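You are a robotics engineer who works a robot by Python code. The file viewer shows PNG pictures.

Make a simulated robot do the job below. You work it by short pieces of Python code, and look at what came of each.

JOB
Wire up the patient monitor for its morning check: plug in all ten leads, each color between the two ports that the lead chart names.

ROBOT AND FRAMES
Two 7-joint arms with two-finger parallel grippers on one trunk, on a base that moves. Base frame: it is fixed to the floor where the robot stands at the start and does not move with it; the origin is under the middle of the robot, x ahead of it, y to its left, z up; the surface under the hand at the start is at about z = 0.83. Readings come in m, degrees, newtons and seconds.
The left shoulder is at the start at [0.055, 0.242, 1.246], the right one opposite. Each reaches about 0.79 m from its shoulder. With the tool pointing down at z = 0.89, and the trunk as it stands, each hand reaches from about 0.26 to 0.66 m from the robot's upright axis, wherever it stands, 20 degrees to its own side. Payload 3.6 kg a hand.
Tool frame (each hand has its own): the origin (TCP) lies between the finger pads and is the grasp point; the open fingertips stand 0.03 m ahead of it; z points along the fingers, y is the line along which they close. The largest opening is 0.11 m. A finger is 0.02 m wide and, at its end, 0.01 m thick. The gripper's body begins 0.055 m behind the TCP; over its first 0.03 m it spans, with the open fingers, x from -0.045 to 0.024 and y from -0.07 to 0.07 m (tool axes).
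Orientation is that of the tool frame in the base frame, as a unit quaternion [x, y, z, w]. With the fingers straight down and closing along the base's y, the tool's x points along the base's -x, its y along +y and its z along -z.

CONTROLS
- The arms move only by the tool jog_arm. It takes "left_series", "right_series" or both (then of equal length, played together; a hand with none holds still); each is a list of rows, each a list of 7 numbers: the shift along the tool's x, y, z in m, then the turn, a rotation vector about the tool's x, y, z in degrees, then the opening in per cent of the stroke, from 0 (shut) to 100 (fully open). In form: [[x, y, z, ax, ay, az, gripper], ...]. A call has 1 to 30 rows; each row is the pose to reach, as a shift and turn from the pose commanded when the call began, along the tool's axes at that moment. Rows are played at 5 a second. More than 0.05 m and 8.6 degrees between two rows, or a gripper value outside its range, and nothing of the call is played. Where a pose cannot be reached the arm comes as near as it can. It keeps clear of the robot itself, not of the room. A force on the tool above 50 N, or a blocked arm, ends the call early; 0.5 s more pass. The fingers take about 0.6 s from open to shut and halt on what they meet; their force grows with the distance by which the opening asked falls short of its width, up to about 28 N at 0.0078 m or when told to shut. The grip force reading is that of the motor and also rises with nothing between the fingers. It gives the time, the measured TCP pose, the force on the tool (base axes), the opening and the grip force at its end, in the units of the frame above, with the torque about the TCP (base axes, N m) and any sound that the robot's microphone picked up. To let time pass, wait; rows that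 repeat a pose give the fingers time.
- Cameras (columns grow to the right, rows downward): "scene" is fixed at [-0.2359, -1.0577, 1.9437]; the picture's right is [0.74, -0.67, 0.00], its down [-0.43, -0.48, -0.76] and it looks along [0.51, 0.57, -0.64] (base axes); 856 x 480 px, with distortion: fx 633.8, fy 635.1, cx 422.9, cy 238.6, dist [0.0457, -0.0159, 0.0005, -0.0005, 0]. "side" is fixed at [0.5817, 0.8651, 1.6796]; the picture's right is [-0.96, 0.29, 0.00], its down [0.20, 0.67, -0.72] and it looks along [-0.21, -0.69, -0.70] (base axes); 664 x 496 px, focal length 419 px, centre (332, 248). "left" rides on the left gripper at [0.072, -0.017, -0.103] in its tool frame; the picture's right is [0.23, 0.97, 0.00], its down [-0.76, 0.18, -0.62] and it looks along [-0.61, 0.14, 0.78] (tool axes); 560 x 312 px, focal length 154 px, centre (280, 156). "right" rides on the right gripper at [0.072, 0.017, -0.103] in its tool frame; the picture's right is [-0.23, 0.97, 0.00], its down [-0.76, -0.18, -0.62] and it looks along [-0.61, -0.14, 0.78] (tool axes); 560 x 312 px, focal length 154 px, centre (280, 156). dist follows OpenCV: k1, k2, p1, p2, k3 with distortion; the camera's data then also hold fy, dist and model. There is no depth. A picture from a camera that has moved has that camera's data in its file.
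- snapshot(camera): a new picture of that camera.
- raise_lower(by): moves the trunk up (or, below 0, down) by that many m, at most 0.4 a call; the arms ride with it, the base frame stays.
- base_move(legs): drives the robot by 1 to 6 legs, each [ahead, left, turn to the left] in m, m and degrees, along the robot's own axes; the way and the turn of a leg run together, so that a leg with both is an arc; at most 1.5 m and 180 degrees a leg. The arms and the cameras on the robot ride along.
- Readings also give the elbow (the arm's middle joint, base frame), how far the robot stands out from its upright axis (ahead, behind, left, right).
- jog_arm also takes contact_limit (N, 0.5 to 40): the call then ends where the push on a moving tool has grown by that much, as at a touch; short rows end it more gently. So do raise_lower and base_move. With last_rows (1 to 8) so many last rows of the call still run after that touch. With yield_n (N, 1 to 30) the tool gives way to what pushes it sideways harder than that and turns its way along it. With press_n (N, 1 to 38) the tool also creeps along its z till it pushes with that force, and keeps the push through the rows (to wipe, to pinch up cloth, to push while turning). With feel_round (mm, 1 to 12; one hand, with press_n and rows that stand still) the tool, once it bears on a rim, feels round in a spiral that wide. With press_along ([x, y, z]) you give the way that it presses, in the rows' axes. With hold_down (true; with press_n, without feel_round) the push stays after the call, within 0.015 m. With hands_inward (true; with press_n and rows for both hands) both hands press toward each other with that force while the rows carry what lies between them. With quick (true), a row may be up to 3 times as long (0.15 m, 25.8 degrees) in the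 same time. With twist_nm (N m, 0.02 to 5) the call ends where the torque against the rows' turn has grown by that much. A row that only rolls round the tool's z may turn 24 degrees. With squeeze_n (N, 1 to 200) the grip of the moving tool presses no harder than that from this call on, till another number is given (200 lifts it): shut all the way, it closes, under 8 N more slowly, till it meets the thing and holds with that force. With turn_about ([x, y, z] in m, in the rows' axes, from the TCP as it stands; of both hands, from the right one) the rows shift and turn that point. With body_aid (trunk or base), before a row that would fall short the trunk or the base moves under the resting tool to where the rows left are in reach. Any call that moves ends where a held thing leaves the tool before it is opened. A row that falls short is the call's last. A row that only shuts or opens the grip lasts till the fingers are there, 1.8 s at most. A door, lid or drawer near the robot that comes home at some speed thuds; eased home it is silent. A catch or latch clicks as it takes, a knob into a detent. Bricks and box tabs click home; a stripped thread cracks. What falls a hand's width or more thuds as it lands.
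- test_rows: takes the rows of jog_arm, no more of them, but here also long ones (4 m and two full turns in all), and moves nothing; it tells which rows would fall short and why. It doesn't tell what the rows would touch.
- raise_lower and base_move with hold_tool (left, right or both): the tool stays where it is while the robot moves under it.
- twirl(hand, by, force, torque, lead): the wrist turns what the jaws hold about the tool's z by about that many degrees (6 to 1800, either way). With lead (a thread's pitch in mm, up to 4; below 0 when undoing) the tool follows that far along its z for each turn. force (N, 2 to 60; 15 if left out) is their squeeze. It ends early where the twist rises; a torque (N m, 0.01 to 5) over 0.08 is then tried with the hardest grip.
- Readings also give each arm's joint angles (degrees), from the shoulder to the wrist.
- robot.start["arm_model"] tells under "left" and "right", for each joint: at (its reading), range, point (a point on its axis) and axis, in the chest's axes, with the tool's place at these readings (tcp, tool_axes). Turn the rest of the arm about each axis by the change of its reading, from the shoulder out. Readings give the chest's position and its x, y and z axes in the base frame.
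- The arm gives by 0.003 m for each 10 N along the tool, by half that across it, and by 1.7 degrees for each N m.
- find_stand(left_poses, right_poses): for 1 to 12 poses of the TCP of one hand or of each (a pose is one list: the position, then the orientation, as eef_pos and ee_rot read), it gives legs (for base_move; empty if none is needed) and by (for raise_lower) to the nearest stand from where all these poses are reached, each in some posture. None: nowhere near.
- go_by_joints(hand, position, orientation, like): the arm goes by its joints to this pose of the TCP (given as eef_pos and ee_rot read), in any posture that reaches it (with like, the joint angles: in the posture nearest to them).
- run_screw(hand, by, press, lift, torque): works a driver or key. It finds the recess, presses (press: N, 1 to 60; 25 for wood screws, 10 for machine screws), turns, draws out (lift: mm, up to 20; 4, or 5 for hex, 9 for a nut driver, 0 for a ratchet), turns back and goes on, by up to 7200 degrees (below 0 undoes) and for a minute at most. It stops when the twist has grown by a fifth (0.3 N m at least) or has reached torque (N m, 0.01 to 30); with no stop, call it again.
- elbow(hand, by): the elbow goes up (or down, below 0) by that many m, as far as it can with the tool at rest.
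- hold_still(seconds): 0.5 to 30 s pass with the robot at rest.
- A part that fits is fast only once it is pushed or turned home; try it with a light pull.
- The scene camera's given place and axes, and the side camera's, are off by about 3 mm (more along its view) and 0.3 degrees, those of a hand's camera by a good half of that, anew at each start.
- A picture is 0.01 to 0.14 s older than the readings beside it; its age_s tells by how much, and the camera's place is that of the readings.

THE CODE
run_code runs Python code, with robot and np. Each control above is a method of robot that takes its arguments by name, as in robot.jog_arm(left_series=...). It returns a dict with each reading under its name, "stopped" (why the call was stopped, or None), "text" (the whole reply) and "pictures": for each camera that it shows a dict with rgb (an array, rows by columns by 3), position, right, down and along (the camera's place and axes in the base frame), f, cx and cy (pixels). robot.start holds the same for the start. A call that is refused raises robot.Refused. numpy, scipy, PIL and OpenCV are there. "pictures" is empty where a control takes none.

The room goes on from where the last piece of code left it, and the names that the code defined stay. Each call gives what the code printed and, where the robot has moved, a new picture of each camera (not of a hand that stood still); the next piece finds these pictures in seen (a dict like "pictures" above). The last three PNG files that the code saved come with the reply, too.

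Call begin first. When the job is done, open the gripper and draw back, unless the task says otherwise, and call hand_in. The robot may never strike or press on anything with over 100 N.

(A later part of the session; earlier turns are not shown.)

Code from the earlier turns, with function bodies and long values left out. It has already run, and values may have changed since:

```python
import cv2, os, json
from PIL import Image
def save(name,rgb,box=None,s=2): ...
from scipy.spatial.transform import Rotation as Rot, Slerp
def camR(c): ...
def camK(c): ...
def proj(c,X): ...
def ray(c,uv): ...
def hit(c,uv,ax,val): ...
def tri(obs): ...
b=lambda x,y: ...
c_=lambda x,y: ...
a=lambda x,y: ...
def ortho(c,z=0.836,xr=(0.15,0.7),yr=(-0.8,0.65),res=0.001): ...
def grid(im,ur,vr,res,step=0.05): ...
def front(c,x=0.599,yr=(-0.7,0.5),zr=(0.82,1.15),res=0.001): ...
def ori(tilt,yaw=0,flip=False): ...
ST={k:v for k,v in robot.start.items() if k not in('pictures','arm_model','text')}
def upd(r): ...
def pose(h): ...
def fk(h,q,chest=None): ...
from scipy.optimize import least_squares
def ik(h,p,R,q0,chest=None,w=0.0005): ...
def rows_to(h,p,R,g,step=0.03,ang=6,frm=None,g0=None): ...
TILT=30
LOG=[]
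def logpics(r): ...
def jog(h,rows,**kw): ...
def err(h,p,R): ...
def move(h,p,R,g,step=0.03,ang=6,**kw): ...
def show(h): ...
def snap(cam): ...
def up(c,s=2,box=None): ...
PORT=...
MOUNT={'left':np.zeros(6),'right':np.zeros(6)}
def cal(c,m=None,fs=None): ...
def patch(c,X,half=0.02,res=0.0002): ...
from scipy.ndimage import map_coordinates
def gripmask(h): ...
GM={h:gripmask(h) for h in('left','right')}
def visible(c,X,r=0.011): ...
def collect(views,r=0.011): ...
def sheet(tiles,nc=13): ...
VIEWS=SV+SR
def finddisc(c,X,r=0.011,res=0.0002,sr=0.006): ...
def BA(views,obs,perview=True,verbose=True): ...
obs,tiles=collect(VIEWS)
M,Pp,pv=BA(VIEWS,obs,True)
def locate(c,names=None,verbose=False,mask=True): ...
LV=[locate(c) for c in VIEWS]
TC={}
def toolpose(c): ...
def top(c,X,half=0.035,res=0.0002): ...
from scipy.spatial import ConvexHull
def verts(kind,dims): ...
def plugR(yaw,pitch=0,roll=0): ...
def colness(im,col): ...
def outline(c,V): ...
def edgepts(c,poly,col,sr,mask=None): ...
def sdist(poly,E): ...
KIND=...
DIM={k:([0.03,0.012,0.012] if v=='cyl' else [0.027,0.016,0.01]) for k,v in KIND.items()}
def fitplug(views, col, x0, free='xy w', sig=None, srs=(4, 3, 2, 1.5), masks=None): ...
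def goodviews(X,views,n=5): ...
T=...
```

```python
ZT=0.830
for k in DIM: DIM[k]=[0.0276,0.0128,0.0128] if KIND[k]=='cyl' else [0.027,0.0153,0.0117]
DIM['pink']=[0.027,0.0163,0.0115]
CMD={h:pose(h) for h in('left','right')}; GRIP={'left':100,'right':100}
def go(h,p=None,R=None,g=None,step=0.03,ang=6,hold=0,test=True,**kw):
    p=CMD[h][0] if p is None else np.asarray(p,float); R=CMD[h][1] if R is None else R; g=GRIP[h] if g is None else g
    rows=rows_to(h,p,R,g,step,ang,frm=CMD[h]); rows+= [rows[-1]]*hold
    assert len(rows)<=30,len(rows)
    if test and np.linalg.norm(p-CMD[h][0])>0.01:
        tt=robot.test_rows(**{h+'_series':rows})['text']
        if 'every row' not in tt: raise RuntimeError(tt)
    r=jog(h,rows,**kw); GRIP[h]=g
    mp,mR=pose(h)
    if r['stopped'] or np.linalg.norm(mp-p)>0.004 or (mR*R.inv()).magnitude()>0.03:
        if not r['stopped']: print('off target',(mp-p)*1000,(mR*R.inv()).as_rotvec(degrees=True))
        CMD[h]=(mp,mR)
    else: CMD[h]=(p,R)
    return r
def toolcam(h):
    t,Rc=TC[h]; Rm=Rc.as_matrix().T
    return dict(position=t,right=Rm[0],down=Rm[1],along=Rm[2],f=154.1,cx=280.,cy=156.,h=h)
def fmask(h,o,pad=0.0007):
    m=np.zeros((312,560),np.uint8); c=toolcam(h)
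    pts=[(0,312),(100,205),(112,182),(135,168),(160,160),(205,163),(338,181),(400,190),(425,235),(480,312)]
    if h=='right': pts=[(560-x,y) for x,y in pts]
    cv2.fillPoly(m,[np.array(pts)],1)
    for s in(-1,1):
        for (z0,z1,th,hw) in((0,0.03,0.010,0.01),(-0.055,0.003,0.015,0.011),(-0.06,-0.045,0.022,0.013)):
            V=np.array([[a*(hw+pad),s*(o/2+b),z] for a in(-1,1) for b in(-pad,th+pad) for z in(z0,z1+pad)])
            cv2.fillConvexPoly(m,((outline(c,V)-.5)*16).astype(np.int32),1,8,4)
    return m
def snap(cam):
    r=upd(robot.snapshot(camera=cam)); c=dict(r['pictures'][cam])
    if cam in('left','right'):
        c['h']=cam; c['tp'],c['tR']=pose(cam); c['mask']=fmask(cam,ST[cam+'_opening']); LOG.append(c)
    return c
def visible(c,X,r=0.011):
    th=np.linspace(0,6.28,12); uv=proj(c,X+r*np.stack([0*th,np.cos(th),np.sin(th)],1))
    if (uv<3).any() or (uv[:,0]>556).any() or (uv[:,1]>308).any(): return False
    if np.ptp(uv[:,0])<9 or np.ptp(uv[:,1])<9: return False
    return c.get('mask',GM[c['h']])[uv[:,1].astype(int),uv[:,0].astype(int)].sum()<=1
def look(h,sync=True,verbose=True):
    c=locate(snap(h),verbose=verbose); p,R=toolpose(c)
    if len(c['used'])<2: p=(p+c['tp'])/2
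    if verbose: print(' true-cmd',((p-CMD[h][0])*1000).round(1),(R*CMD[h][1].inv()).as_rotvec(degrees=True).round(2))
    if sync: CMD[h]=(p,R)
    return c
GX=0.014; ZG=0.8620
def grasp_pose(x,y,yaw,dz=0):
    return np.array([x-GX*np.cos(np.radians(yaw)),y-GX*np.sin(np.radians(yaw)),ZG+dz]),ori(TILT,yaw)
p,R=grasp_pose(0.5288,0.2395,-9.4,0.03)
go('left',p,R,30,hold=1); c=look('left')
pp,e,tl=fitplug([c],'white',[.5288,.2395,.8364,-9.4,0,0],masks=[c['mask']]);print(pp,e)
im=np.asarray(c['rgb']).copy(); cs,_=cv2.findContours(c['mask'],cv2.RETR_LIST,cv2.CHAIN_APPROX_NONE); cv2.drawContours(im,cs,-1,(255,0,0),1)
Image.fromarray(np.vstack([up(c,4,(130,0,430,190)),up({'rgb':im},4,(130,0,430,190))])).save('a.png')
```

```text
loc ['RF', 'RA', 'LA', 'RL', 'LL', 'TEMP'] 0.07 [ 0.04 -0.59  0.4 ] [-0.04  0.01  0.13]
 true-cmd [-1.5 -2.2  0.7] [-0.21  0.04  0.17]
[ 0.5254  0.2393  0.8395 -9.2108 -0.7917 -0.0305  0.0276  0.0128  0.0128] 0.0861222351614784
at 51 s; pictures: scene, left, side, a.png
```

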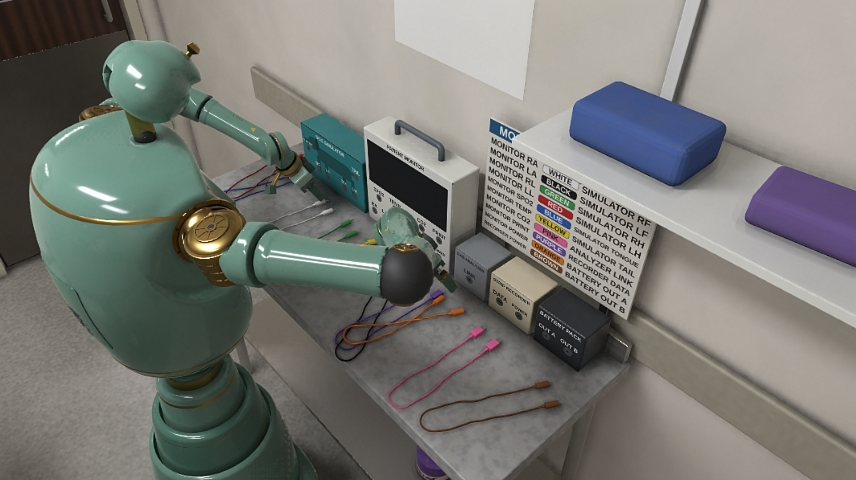

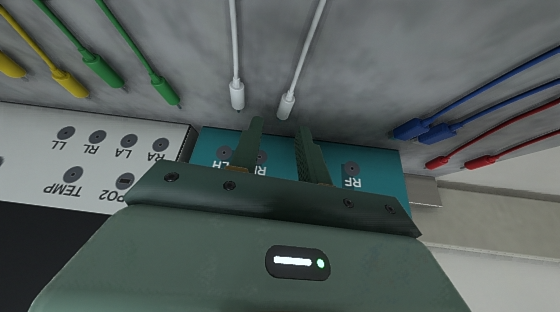

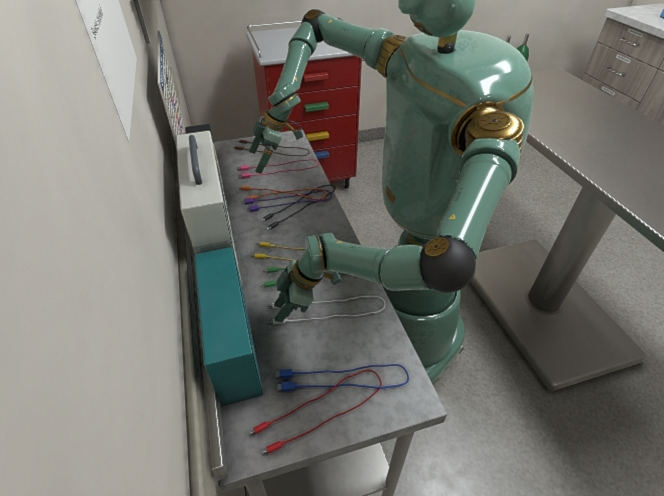

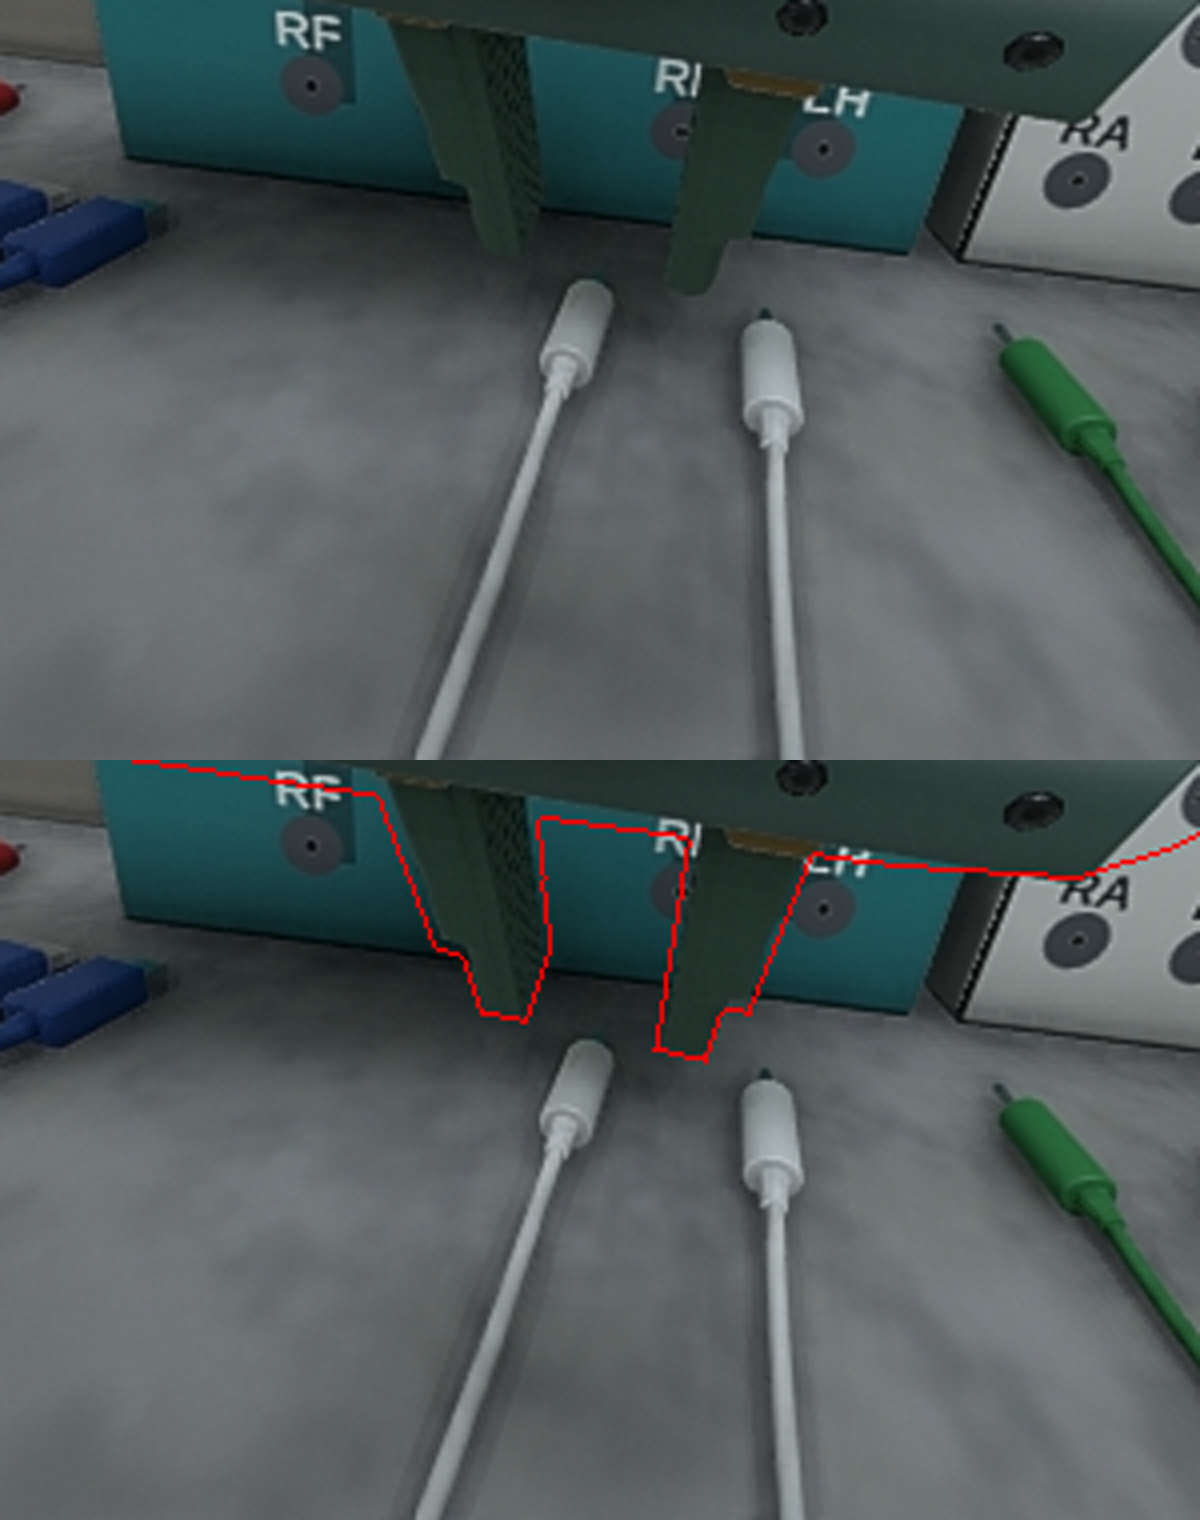

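```python
DIM['white']=[0.028,0.013,0.013]
def fitplug(views,col,x0,sig=None,srs=(4,3,2,1.5),masks=None,dims=None):
    p0=np.array(list(x0)+list(DIM[col] if dims is None else dims),float)
    sg=np.array(sig if sig is not None else [.01,.01,.0001,15,.3,1,.0003,.0003,.0003]); p=p0.copy()
    V=lambda p:plugR(*p[3:6]).apply(verts(KIND[col],p[6:9]))+p[:3]
    if masks is None: masks=[c.get('mask') for c in views]
    for sr in srs:
        Es=[edgepts(c,outline(c,V(p)),col,sr,masks[j]) for j,c in enumerate(views)]
        fs=max(1,sr/1.5)
        def f(u):
            r=np.concatenate([sdist(outline(c,V(p0+u*sg)),E)/0.4 for c,E in zip(views,Es) if len(E)])
            return np.r_[np.sign(r)*fs*np.sqrt(np.log1p((r/fs)**2))*0.6,u]
        s=least_squares(f,(p-p0)/sg,max_nfev=40); p=p0+s.x*sg
    tl=[]
    for c,E in zip(views,Es):
        o=outline(c,V(p)); ce=o.mean(0).round().astype(int); h=32; z=6
        im=cv2.getRectSubPix(np.asarray(c['rgb']).astype(np.uint8),(2*h,2*h),(ce[0]-.5,ce[1]-.5)); im=cv2.resize(im,None,fx=z,fy=z,interpolation=cv2.INTER_CUBIC)
        cv2.polylines(im,[(((o-ce+h)*z-.5)*16).astype(np.int32)],True,(0,255,255),1,cv2.LINE_AA,4)
        tl.append(np.ascontiguousarray(im[::-1,::-1]) if 'h' in c else im)
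    return p,(np.median(np.abs(s.fun[:-9]))*0.4/0.6,len(s.fun)-9),tl
pp,e,tl=fitplug([c],'white',[.5288,.2395,.8364,-9.4,0,0]);print(pp,e)
p,R=grasp_pose(pp[0],pp[1],pp[3],0.005)
go('left',p,R,30,hold=1); c=look('left')
r=go('left',p-[0,0,0.009],R,30,step=0.001,contact_limit=3); show('left'); print(r['text'][:400])
c=look('left'); print(toolpose(c)[0])
Image.fromarray(up(c,4,(130,0,430,190))).save('a.png')
```

```text
[ 0.5291  0.2393  0.8364 -9.3625 -0.0085 -0.004   0.028   0.0132  0.013 ] (np.float64(0.0807813076829955), 67)
loc ['LA', 'RL', 'LL', 'TEMP'] 0.1 [-0.21  0.63  0.04] [-0.01  0.03  0.07]
 true-cmd [ 0.1  1.3 -0.4] [ 0.16 -0.3  -0.29]
STOP stopped in row 6 (left hand): the force on the tool changed by as much as was asked; the commanded pose now lies on the row's line, as far along as the tool got
left p [0.5165 0.2405 0.8613] rot err [-0.01 -0.25 -9.27] F [2.1, -0.4, 1.5] open 0.0331 gf 0.1 q [76.8, 48.6, -106.8, 100.6, 52.8, -54.5, 82.8] elb [0.2661, 0.4586, 1.1657]
time_s: 53.8
left_eef_pos: [0.5165, 0.2405, 0.8613]
left_ee_rot: [0.078, 0.962, -0.021, 0.26]
left_force: [2.1, -0.4, 1.5]
left_moment: [-0.06, -0.02, 0.03]
left_opening: 0.0331
left_grasp_force: 0.1
left_joint angles: [76.8, 48.6, -106.8, 100.6, 52.8, -54.5, 82.8]
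left_elbow: [0.2661, 0.4586, 1.1657]
right_eef_pos: [0.4697, -0.298, 0.9813]
right_ee_rot: [0.0, 0.966, -0.001, 0.259]
right_force: [-
loc ['LA', 'RL', 'LL', 'TEMP'] 0.09 [ 0.09 -0.28  0.48] [-0.02 -0.01 -0.01]
 true-cmd [-1.   1.   0.3] [0.11 0.04 0.12]
[0.5155 0.2415 0.8616]
at 54 s; pictures: scene, left, side, a.png
```

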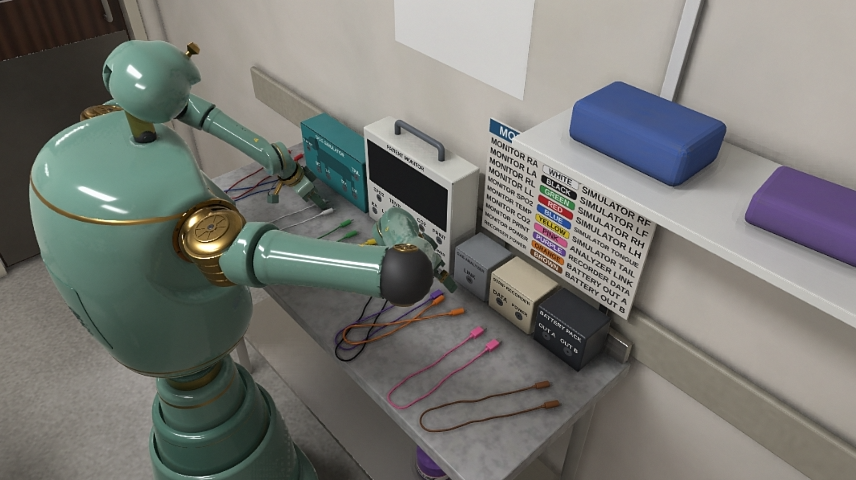

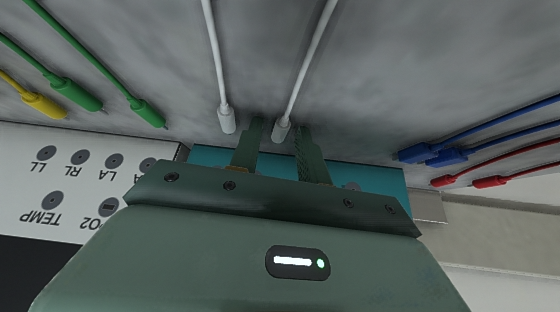

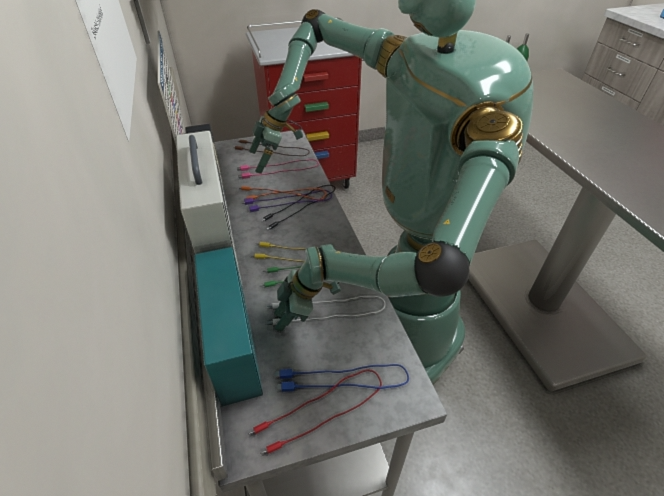

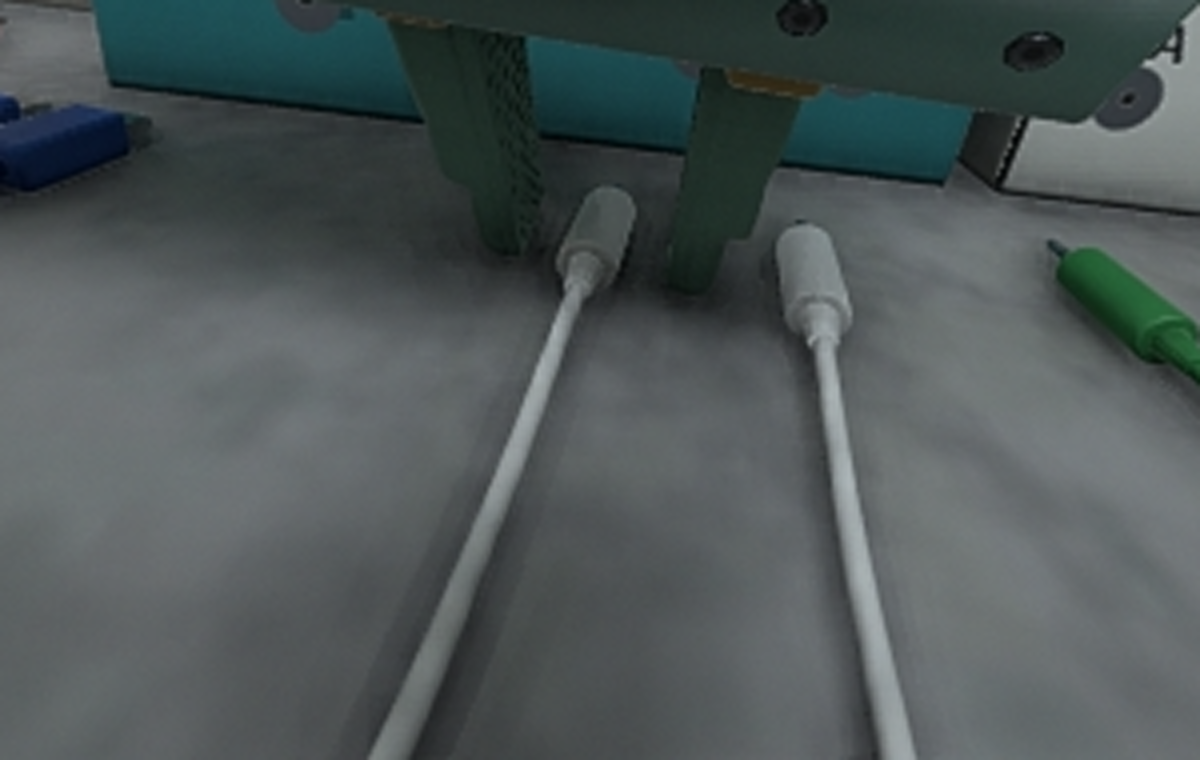

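```python
ZG=0.8624
pp,e,tl0=fitplug([c],'white',[.5288,.2395,.8364,-9.4,0,0]);print(pp,e)
p,R=grasp_pose(pp[0],pp[1],pp[3])
go('left',p,R,30,hold=1); show('left')
go('left',g=0,hold=2); show('left')
c1=look('left')
pp1,e,tl1=fitplug([c1],'white',pp[:6],sig=[.003,.003,.0003,5,.5,1,.0002,.0002,.0002],srs=(2,2,1.5));print(pp1,e)
def intool(c,pp):
    p,R=toolpose(c); return R.inv().apply(pp[:3]-p),R.inv()*plugR(*pp[3:6])
def inworld(c_or_pose,ih):
    p,R=toolpose(c_or_pose) if isinstance(c_or_pose,dict) else c_or_pose
    e=(R*ih[1]).as_euler('ZYX',degrees=True); return np.r_[p+R.apply(ih[0]),e[0],-e[1],e[2]]
ih=intool(c1,pp1); print(ih[0],inworld((np.zeros(3),ori(TILT)),ih))
go('left',p+[0,0,0.04],R,hold=1,step=0.01); show('left')
c2=look('left'); x0=inworld(c2,ih)
pp2,e,tl2=fitplug([c2],'white',x0,sig=[.001,.001,.001,3,5,1,.0002,.0002,.0002],srs=(2,2,1.5));print(x0,pp2,e)
Image.fromarray(np.hstack(tl0+tl1+tl2)).save('a.png')
Image.fromarray(np.hstack([up(c,8,(240,80,330,180)) for c in(c1,c2)])).save('b.png')
```

```text
[ 0.5284  0.2395  0.8364 -9.5438 -0.0016 -0.0822  0.028   0.0135  0.013 ] (np.float64(0.16197942104247204), 66)
left p [0.5154 0.2438 0.8613] rot err [-0.14  0.48 -9.65] F [-0.8, 0.0, 0.9] open 0.0326 gf 0.1 q [77.3, 48.8, -107.1, 100.5, 54.2, -54.2, 81.3] elb [0.2692, 0.4563, 1.1688]
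left p [0.5138 0.2428 0.8625] rot err [-0.03  0.59 -9.63] F [-0.1, -0.4, -0.3] open 0.0121 gf 27.8 q [77.3, 48.8, -107.1, 100.7, 54.3, -54.4, 81.4] elb [0.2692, 0.4563, 1.1688]
loc ['LA', 'RL', 'LL', 'TEMP'] 0.06 [0.15 2.75 0.06] [0.02 0.01 0.06]
 true-cmd [-0.2 -0.2  0.2] [ 0.07  0.55 -0.11]
[ 0.5284  0.2391  0.8364 -7.5313  0.0759 -0.0853  0.028   0.013   0.013 ] (np.float64(0.12948018850670193), 18)
[ 0.0005 -0.0001  0.0297] [ 0.0144 -0.0001 -0.026   2.1203  0.6295 -0.0879]
left p [0.5156 0.2443 0.9018] rot err [-0.   -0.03 -9.74] F [-0.5, -0.6, 0.3] open 0.0121 gf 27.8 q [81.3, 51.6, -105.7, 105.8, 59.0, -58.8, 80.9] elb [0.2616, 0.4679, 1.1861]
loc ['RF', 'LH', 'RA', 'LA', 'RL', 'LL', 'TEMP'] 0.13 [0.13 0.21 0.15] [ 0.01 -0.02  0.03]
 true-cmd [ 0.9  0.9 -0.9] [-0.04 -0.17 -0.23]
[ 0.5298  0.2402  0.8755 -7.6532  0.8066 -0.1069] [ 0.5299  0.24    0.8757 -8.234   1.9474 -0.0947  0.028   0.013   0.013 ] (np.float64(0.10085745519770993), 16)
at 57 s; pictures: scene, left, side, a.png, b.png
```

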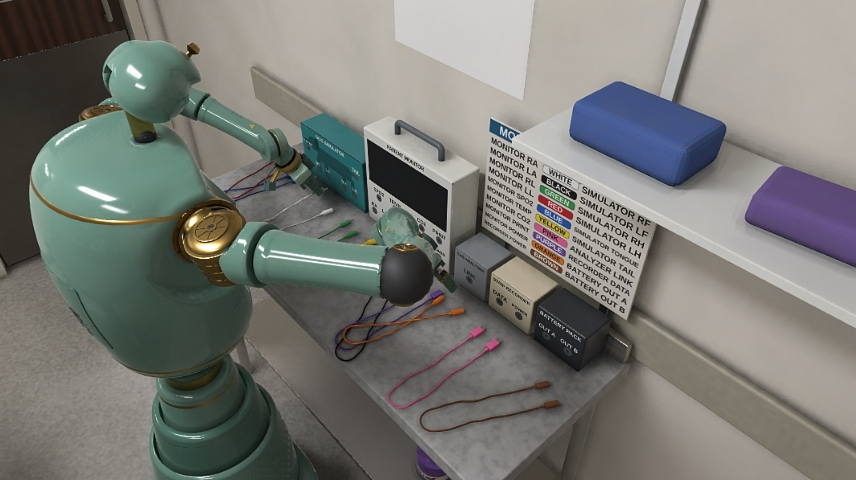

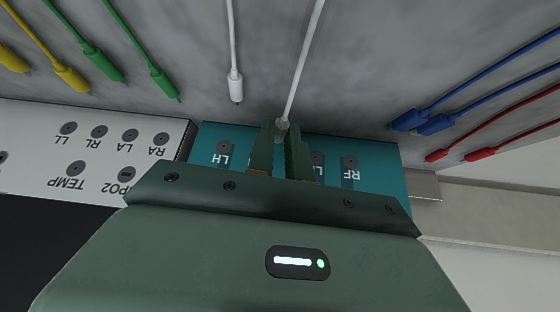

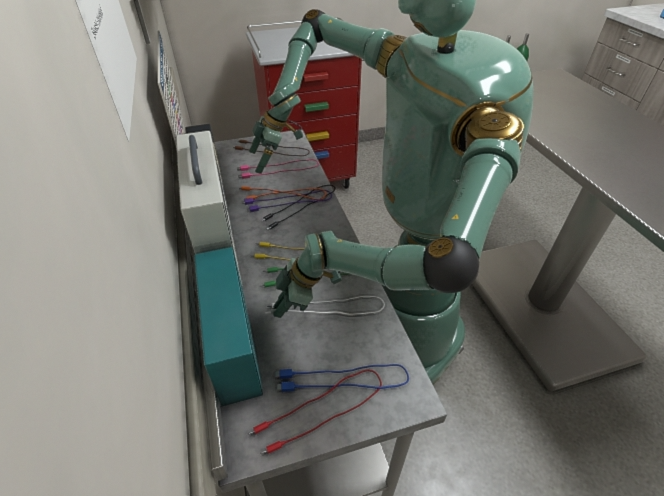

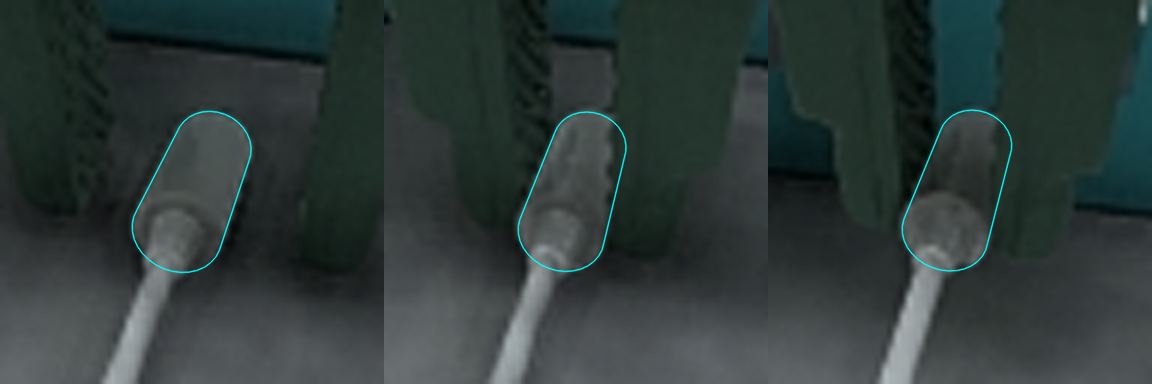

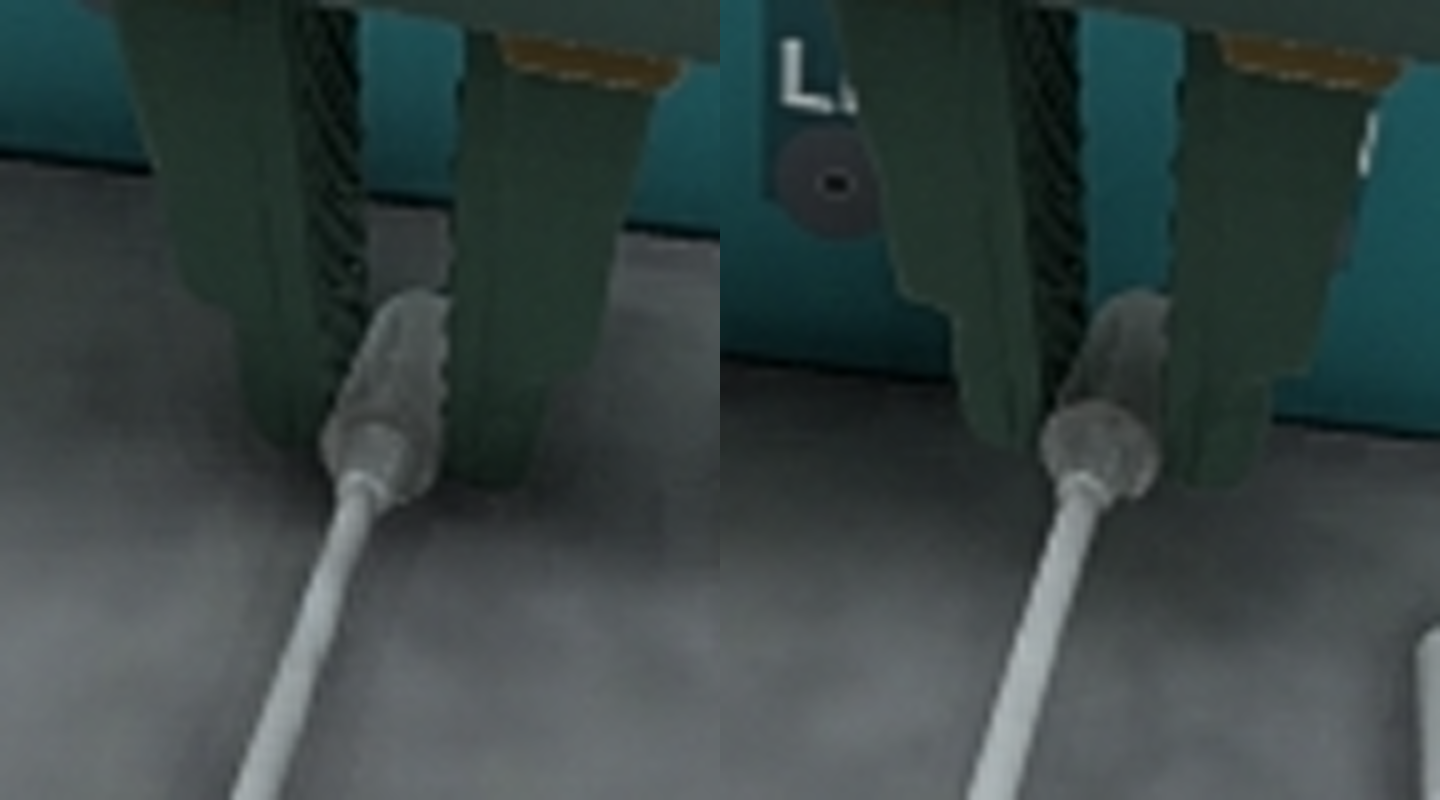

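```python
PIN=dict(white=.012,black=.012,green=.012,red=.012,yellow=.012,orange=.010,brown=.010,blue=.012,purple=.012,pink=.014)
IH={}
IH['left']=(np.array([0.0005,0,0.0297]),ori(TILT).inv()*plugR(0,0.6,0))
def tipw(h,col,ps):
    p,R=ps; return p+R.apply(IH[h][0]+IH[h][1].apply([0.014+PIN[col],0,0]))
def aim(h,col,port,gap,off=(0,0)):
    R=IH[h][1].inv(); tip=PORT[port]+[-gap,off[0],off[1]]
    return tip-R.apply(IH[h][0]+IH[h][1].apply([0.014+PIN[col],0,0])),R
def servo(h,col,port,gap=0.004,n=4,tol=0.00035,off=(0,0)):
    p,R=aim(h,col,port,gap,off)
    for i in range(n):
        go(h,p,R,hold=2); c=look(h,verbose=False); ps=toolpose(c)
        e=tipw(h,col,ps)-PORT[port]-[0,off[0],off[1]]; er=(ps[1]*R.inv()).as_rotvec(degrees=True)
        print(' servo tip',(e*1000).round(2),'rot',er.round(2),c['used'],np.abs(c['res']).max().round(2),'rd',((c['tp']-ps[0])*1000).round(1))
        if np.hypot(e[1],e[2])<tol and np.abs(er).max()<0.6: break
    return c
def zoom(c,X,h=45,z=8):
    ce=proj(c,X).round().astype(int)
    im=cv2.getRectSubPix(np.asarray(c['rgb']).astype(np.uint8),(2*h,2*h),(ce[0]-.5,ce[1]-.5)); im=cv2.resize(im,None,fx=z,fy=z,interpolation=cv2.INTER_CUBIC)
    im=(255*(im/255.)**0.7).astype(np.uint8)
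    return np.ascontiguousarray(im[::-1,::-1]) if 'h' in c else im
p,R=aim('left','white','RF',0.03)
go('left',p+[0,0,0.015],R,step=0.02)
c=servo('left','white','RF'); d=snap('side')
Image.fromarray(np.hstack([zoom(c,PORT['RF']),zoom(d,PORT['RF'])])).save('a.png')
```

```text
servo tip [-3.88  1.41  1.38] rot [ 0.02 -0.16  0.16] ['LF', 'RH', 'LH', 'TAIL'] 0.06 rd [-0.3 -0.2  0.1]
 servo tip [-4.82  0.1  -0.69] rot [ 0.04 -0.19  0.27] ['LF', 'RH', 'LH', 'TAIL'] 0.08 rd [ 0.  -0.7 -1. ]
 servo tip [-4.36 -0.8  -0.48] rot [-0.04  0.61 -0.29] ['LF', 'RH', 'LH', 'TAIL'] 0.08 rd [ 0.2 -0.6 -0.4]
 servo tip [-3.59  0.28  0.3 ] rot [-0.03 -0.21 -0.29] ['LF', 'RH', 'LH', 'TAIL'] 0.08 rd [ 1.2  0.2 -1. ]
at 61 s; pictures: scene, left, side, a.png
```

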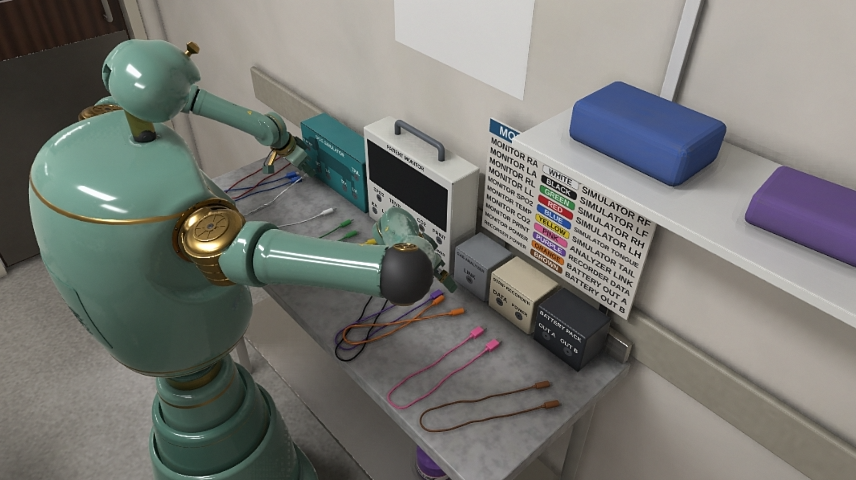

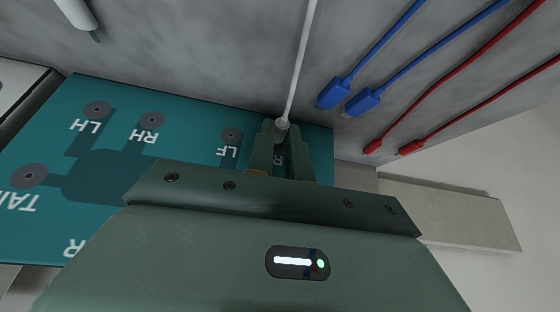

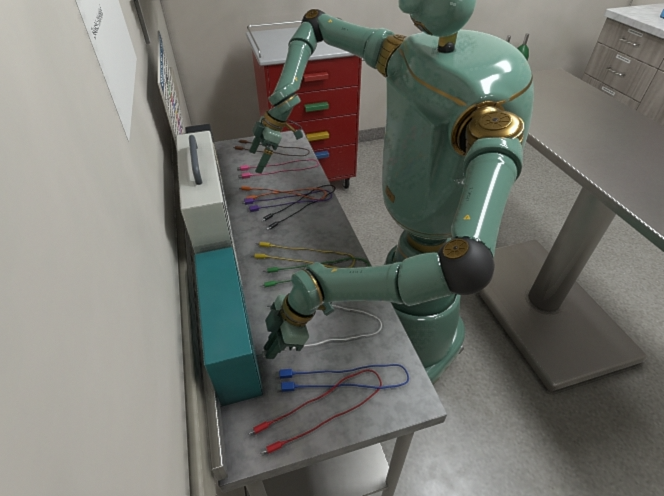

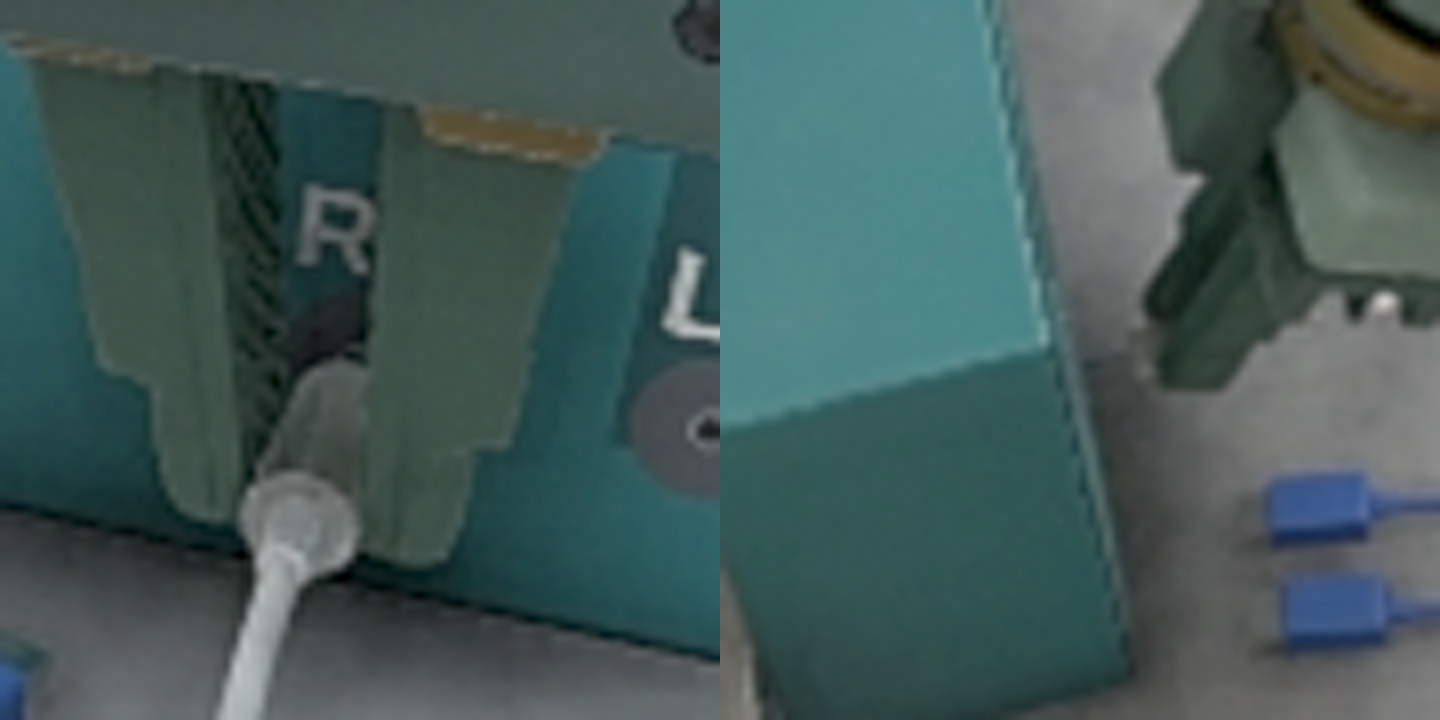

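```python
def tiprep(h,col,port,tag=''):
    c=look(h,sync=False,verbose=False); ps=toolpose(c); e=tipw(h,col,ps)-PORT[port]
    print(tag,'tip',(e*1000).round(2),'rot',(ps[1]*IH[h][1]).as_rotvec(degrees=True).round(2),'F',ST[h+'_force'],'open',ST[h+'_opening'],len(c['used']))
    return c,e
for i in range(3):
    jog('left',[[0,0,0,0,0,0,0]]*2); tiprep('left','white','RF','zero')
ax=ori(TILT).inv().apply([1,0,0])
for s in(-1,1,-1,1,-1,1):
    jog('left',[list(ax*0.002*s)+[0,0,0,0]]*3); tiprep('left','white','RF','x%+d'%s)
```

```text
zero tip [-3.66  0.09 -0.07] rot [-0.03 -0.18 -0.31] F [0.5, 0.0, -0.1] open 0.0121 4
zero tip [-3.66  0.03 -0.08] rot [-0.04 -0.18 -0.31] F [0.0, 0.0, 0.1] open 0.0121 4
zero tip [-3.59 -0.02 -0.05] rot [-0.03 -0.19 -0.31] F [0.1, 0.5, 0.0] open 0.0121 4
x-1 tip [-5.13 -0.05  0.45] rot [-0.06 -0.14 -0.35] F [0.5, 0.5, -0.3] open 0.0121 4
x+1 tip [-3.19 -0.   -0.1 ] rot [-0.04 -0.1  -0.36] F [-1.0, -0.2, -0.4] open 0.0121 4
x-1 tip [-5.76  0.09  0.1 ] rot [-0.04 -0.2   0.17] F [-0.3, -0.4, -0.2] open 0.0121 4
x+1 tip [-3.62  0.3  -0.19] rot [ 0.   -0.11  0.21] F [-0.6, 0.3, -1.2] open 0.0121 4
x-1 tip [-5.79 -0.31  0.08] rot [-0.04 -0.05  0.14] F [-0.6, 0.2, -0.7] open 0.0121 4
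x+1 tip [-3.19 -0.01  0.42] rot [-0.01 -0.13  0.11] F [-0.5, 0.3, -0.3] open 0.0121 4
at 67 s; pictures: scene, side
```

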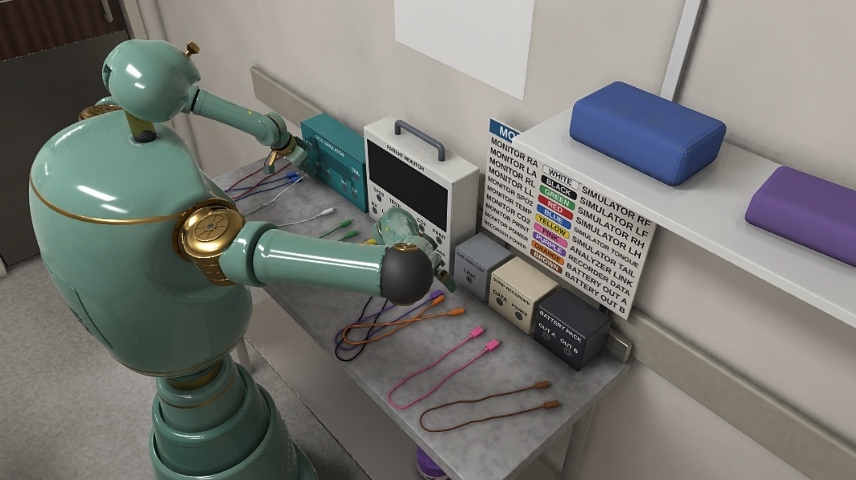

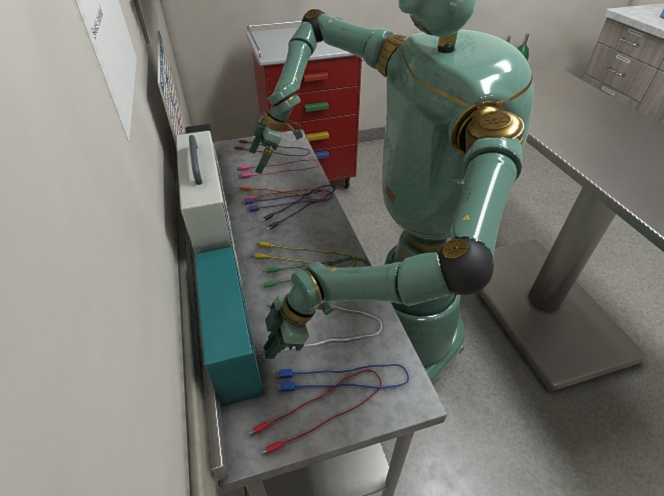

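```python
def extra(r):
    keys=('time_s','left_','right_','trunk','robot x','stands','chest','left joints','right joints')
    return [l for l in r['text'].split('\n') if not l.startswith(keys)]
def push(h,d,lim,step=0.001,dirw=(1,0,0),**kw):
    ax=CMD[h][1].inv().apply(dirw); n=int(np.ceil(abs(d)/step))
    r=upd(robot.jog_arm(**{h+'_series':[list(ax*d*(i+1)/n)+[0,0,0,GRIP[h]] for i in range(n)]},contact_limit=lim,**kw))
    print('push',extra(r),'F',r[h+'_force']); return r
r=push('left',0.016,5); c,e=tiprep('left','white','RF')
Image.fromarray(zoom(c,PORT['RF'])).save('a.png')
```

```text
push ["stopped in row 14 (left hand): the force on the tool changed by as much as was asked; the commanded pose now lies on the row's line, as far along as the tool got"] F [-0.9, 2.3, 1.2]
 tip [ 5.92  0.99 -0.13] rot [0.21 0.08 0.47] F [-0.9, 2.3, 1.2] open 0.0121 3
at 71 s; pictures: scene, left, side, a.png
```

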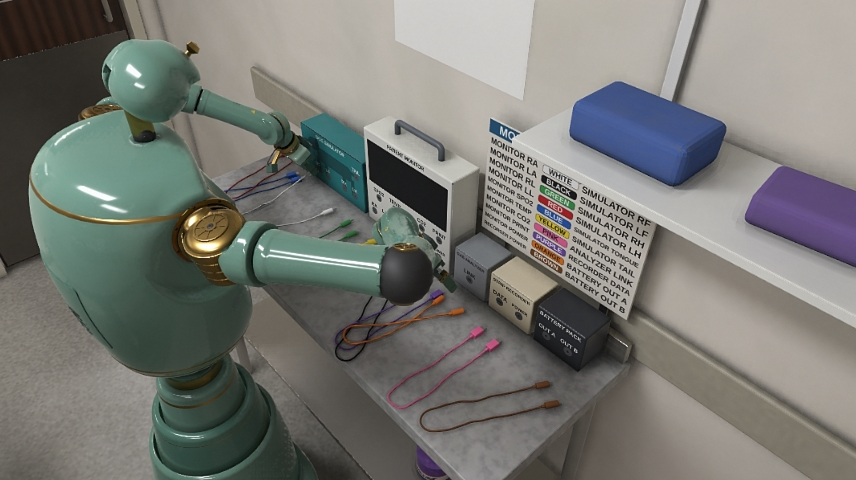

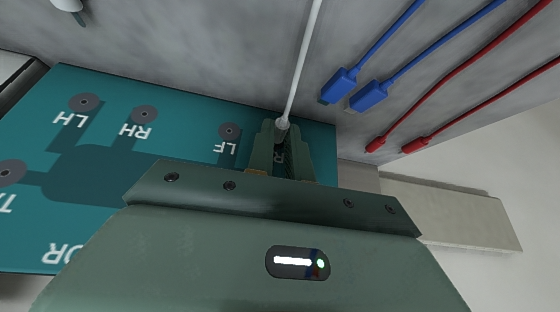

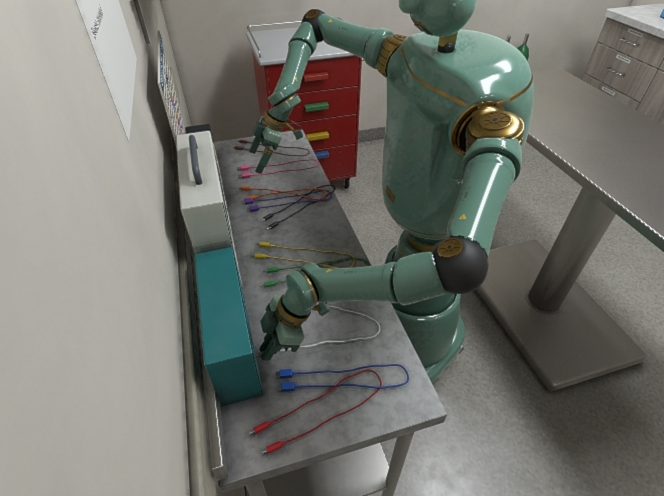

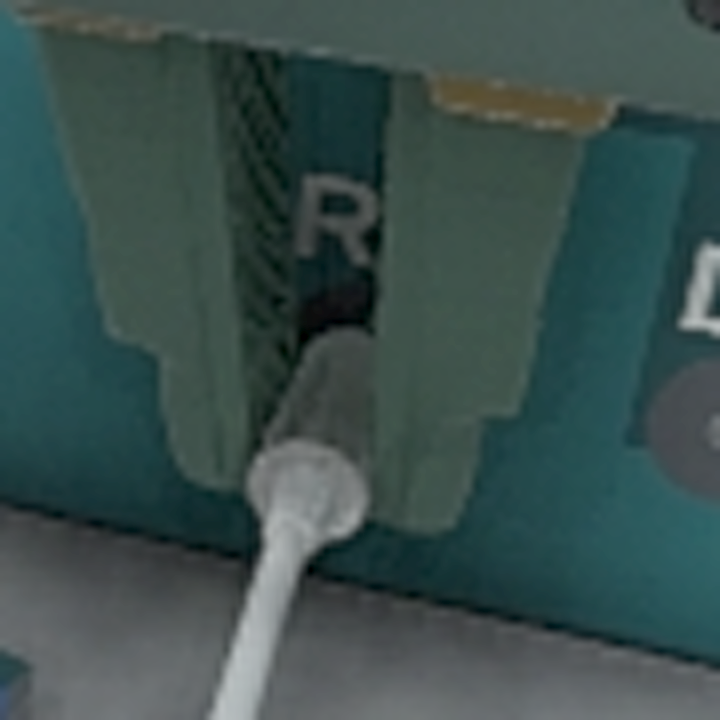

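```python
jog('left',[[0,0.001,0,0,0,0,0]]*2)
r=push('left',0.008,15,step=0.0007); c,e=tiprep('left','white','RF')
r=upd(robot.hold_still(seconds=0.6)); print(r['left_force'],r['left_moment'],extra(r))
Image.fromarray(zoom(c,PORT['RF'])).save('a.png')
```

```text
push ['heard: snap'] F [-8.4, 0.3, 0.1]
 tip [10.43  1.   -0.54] rot [-0.09  0.41 -0.08] F [-8.4, 0.3, 0.1] open 0.0121 3
[-9.3, 0.7, 0.1] [-0.01, 0.23, 0.01] []
at 74 s; pictures: scene, left, side, a.png
```

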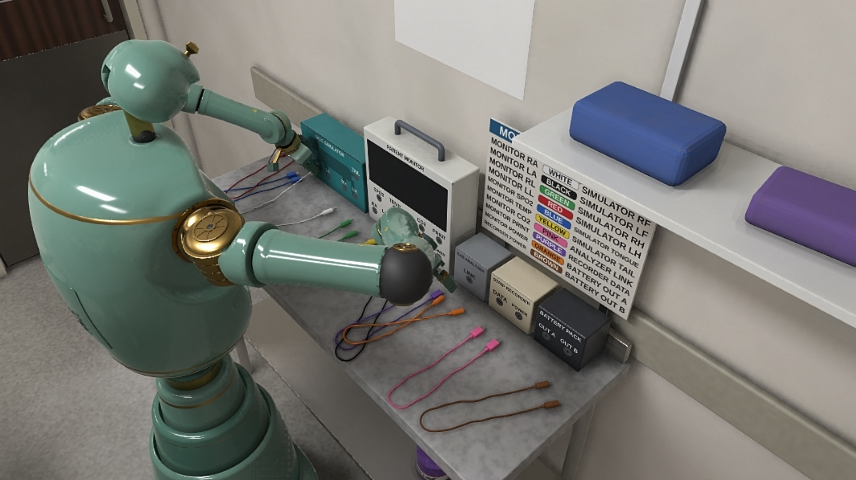

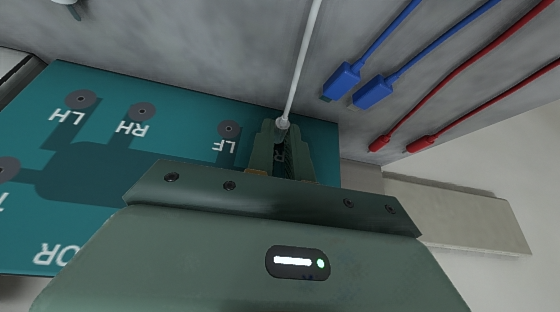

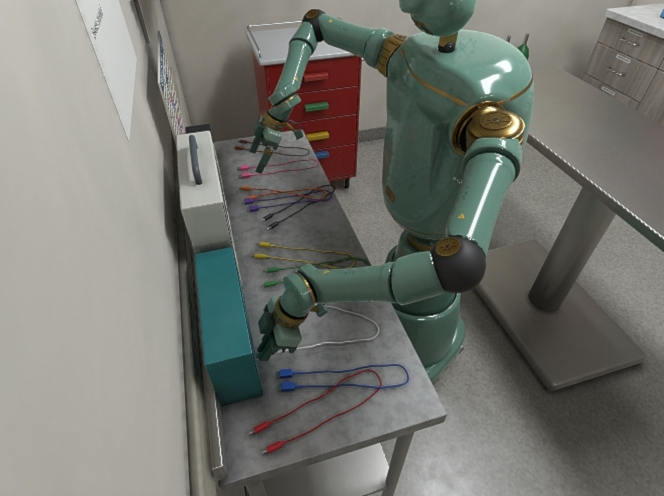

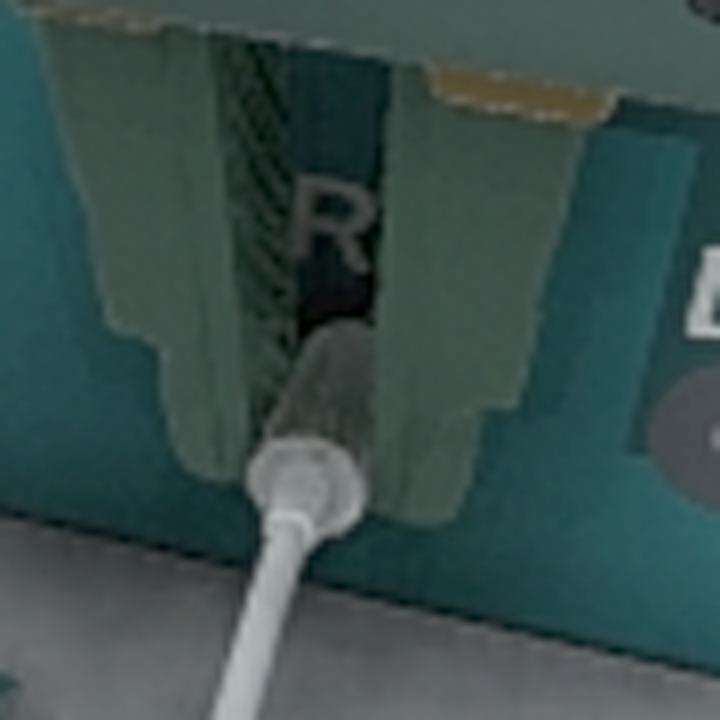

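```python
def nudge(h,dw,hold=2):
    ax=CMD[h][1].inv().apply(dw); r=jog(h,[list(ax)+[0,0,0,GRIP[h]]]*(hold+1)); return r
r=nudge('left',[0.001,0,0]); tiprep('left','white','RF','+1');print(r['left_force'],extra(r))
for i in range(6):
    r=nudge('left',[-0.001,0,0]); F=r['left_force']; tiprep('left','white','RF','-1');print(F,extra(r))
    if F[0]>1.5: break
r=nudge('left',[0.0015,0,0]); print(r['left_force'])
c=look('left')
go('left',g=24,hold=2); c=look('left')
go('left',CMD['left'][0]+[-0.012,0,0.05],step=0.012)
go('left',[0.53,0.29,0.94],ori(30),100); c=look('left')
pp,e,tl=fitplug([c,LV[0]][:1],'white',[0.584,PORT['RF'][1],0.8693,0,0,0],sig=[.005,.0003,.0003,3,3,1,.0002,.0002,.0002]);print(pp,e)
Image.fromarray(up(c,2.5,(0,0,560,200))).save('a.png');Image.fromarray(tl[0]).save('b.png')
```

```text
+1 tip [11.37  1.13 -0.31] rot [-0.03  0.24  0.07] F [-9.1, 1.6, -0.4] open 0.0121 3
[-9.1, 1.6, -0.4] []
-1 tip [11.61  1.03 -0.64] rot [-0.04  0.35  0.08] F [-6.1, 2.1, -0.3] open 0.0121 3
[-6.1, 2.1, -0.3] []
-1 tip [11.58  1.08 -0.54] rot [-0.02  0.04  0.08] F [-3.1, 2.0, -0.5] open 0.0121 3
[-3.1, 2.0, -0.5] []
-1 tip [11.58  1.12 -0.35] rot [-0.06 -0.08 -0.01] F [-0.3, 0.6, -1.1] open 0.0121 3
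[-0.3, 0.6, -1.1] []
-1 tip [11.6   1.08 -0.38] rot [-0.11 -0.08 -0.01] F [-1.4, 0.4, -0.6] open 0.0121 3
[-1.4, 0.4, -0.6] []
-1 tip [11.36  1.11 -0.35] rot [-0.15 -0.1   0.09] F [2.4, 0.8, -0.8] open 0.0121 3
[2.4, 0.8, -0.8] []
[-1.2, -0.9, -1.1]
loc ['LF', 'RH', 'LH'] 0.14 [1.14 0.28 0.27] [ 0.01 -0.06  0.08]
 true-cmd [15.3  0.6 -0.6] [-0.11  0.09  0.26]
loc ['LF', 'RH', 'LH'] 0.1 [ 0.39  1.24 -0.24] [ 0.01 -0.01  0.1 ]
 true-cmd [ 0.2 -0.3  1.6] [ 0.41 -0.28  0.09]
loc ['LF', 'LH', 'RA', 'LA', 'SPO2'] 0.09 [ 0.06  0.94 -0.56] [0.02 0.05 0.04]
 true-cmd [0.5 0.7 1. ] [-0.22 -0.1   0.13]
[ 0.5835  0.3414  0.8694 -0.6011  0.7851 -0.0101  0.028   0.0132  0.013 ] (np.float64(0.20923071373516355), 54)
at 83 s; pictures: scene, left, side, a.png, b.png
```

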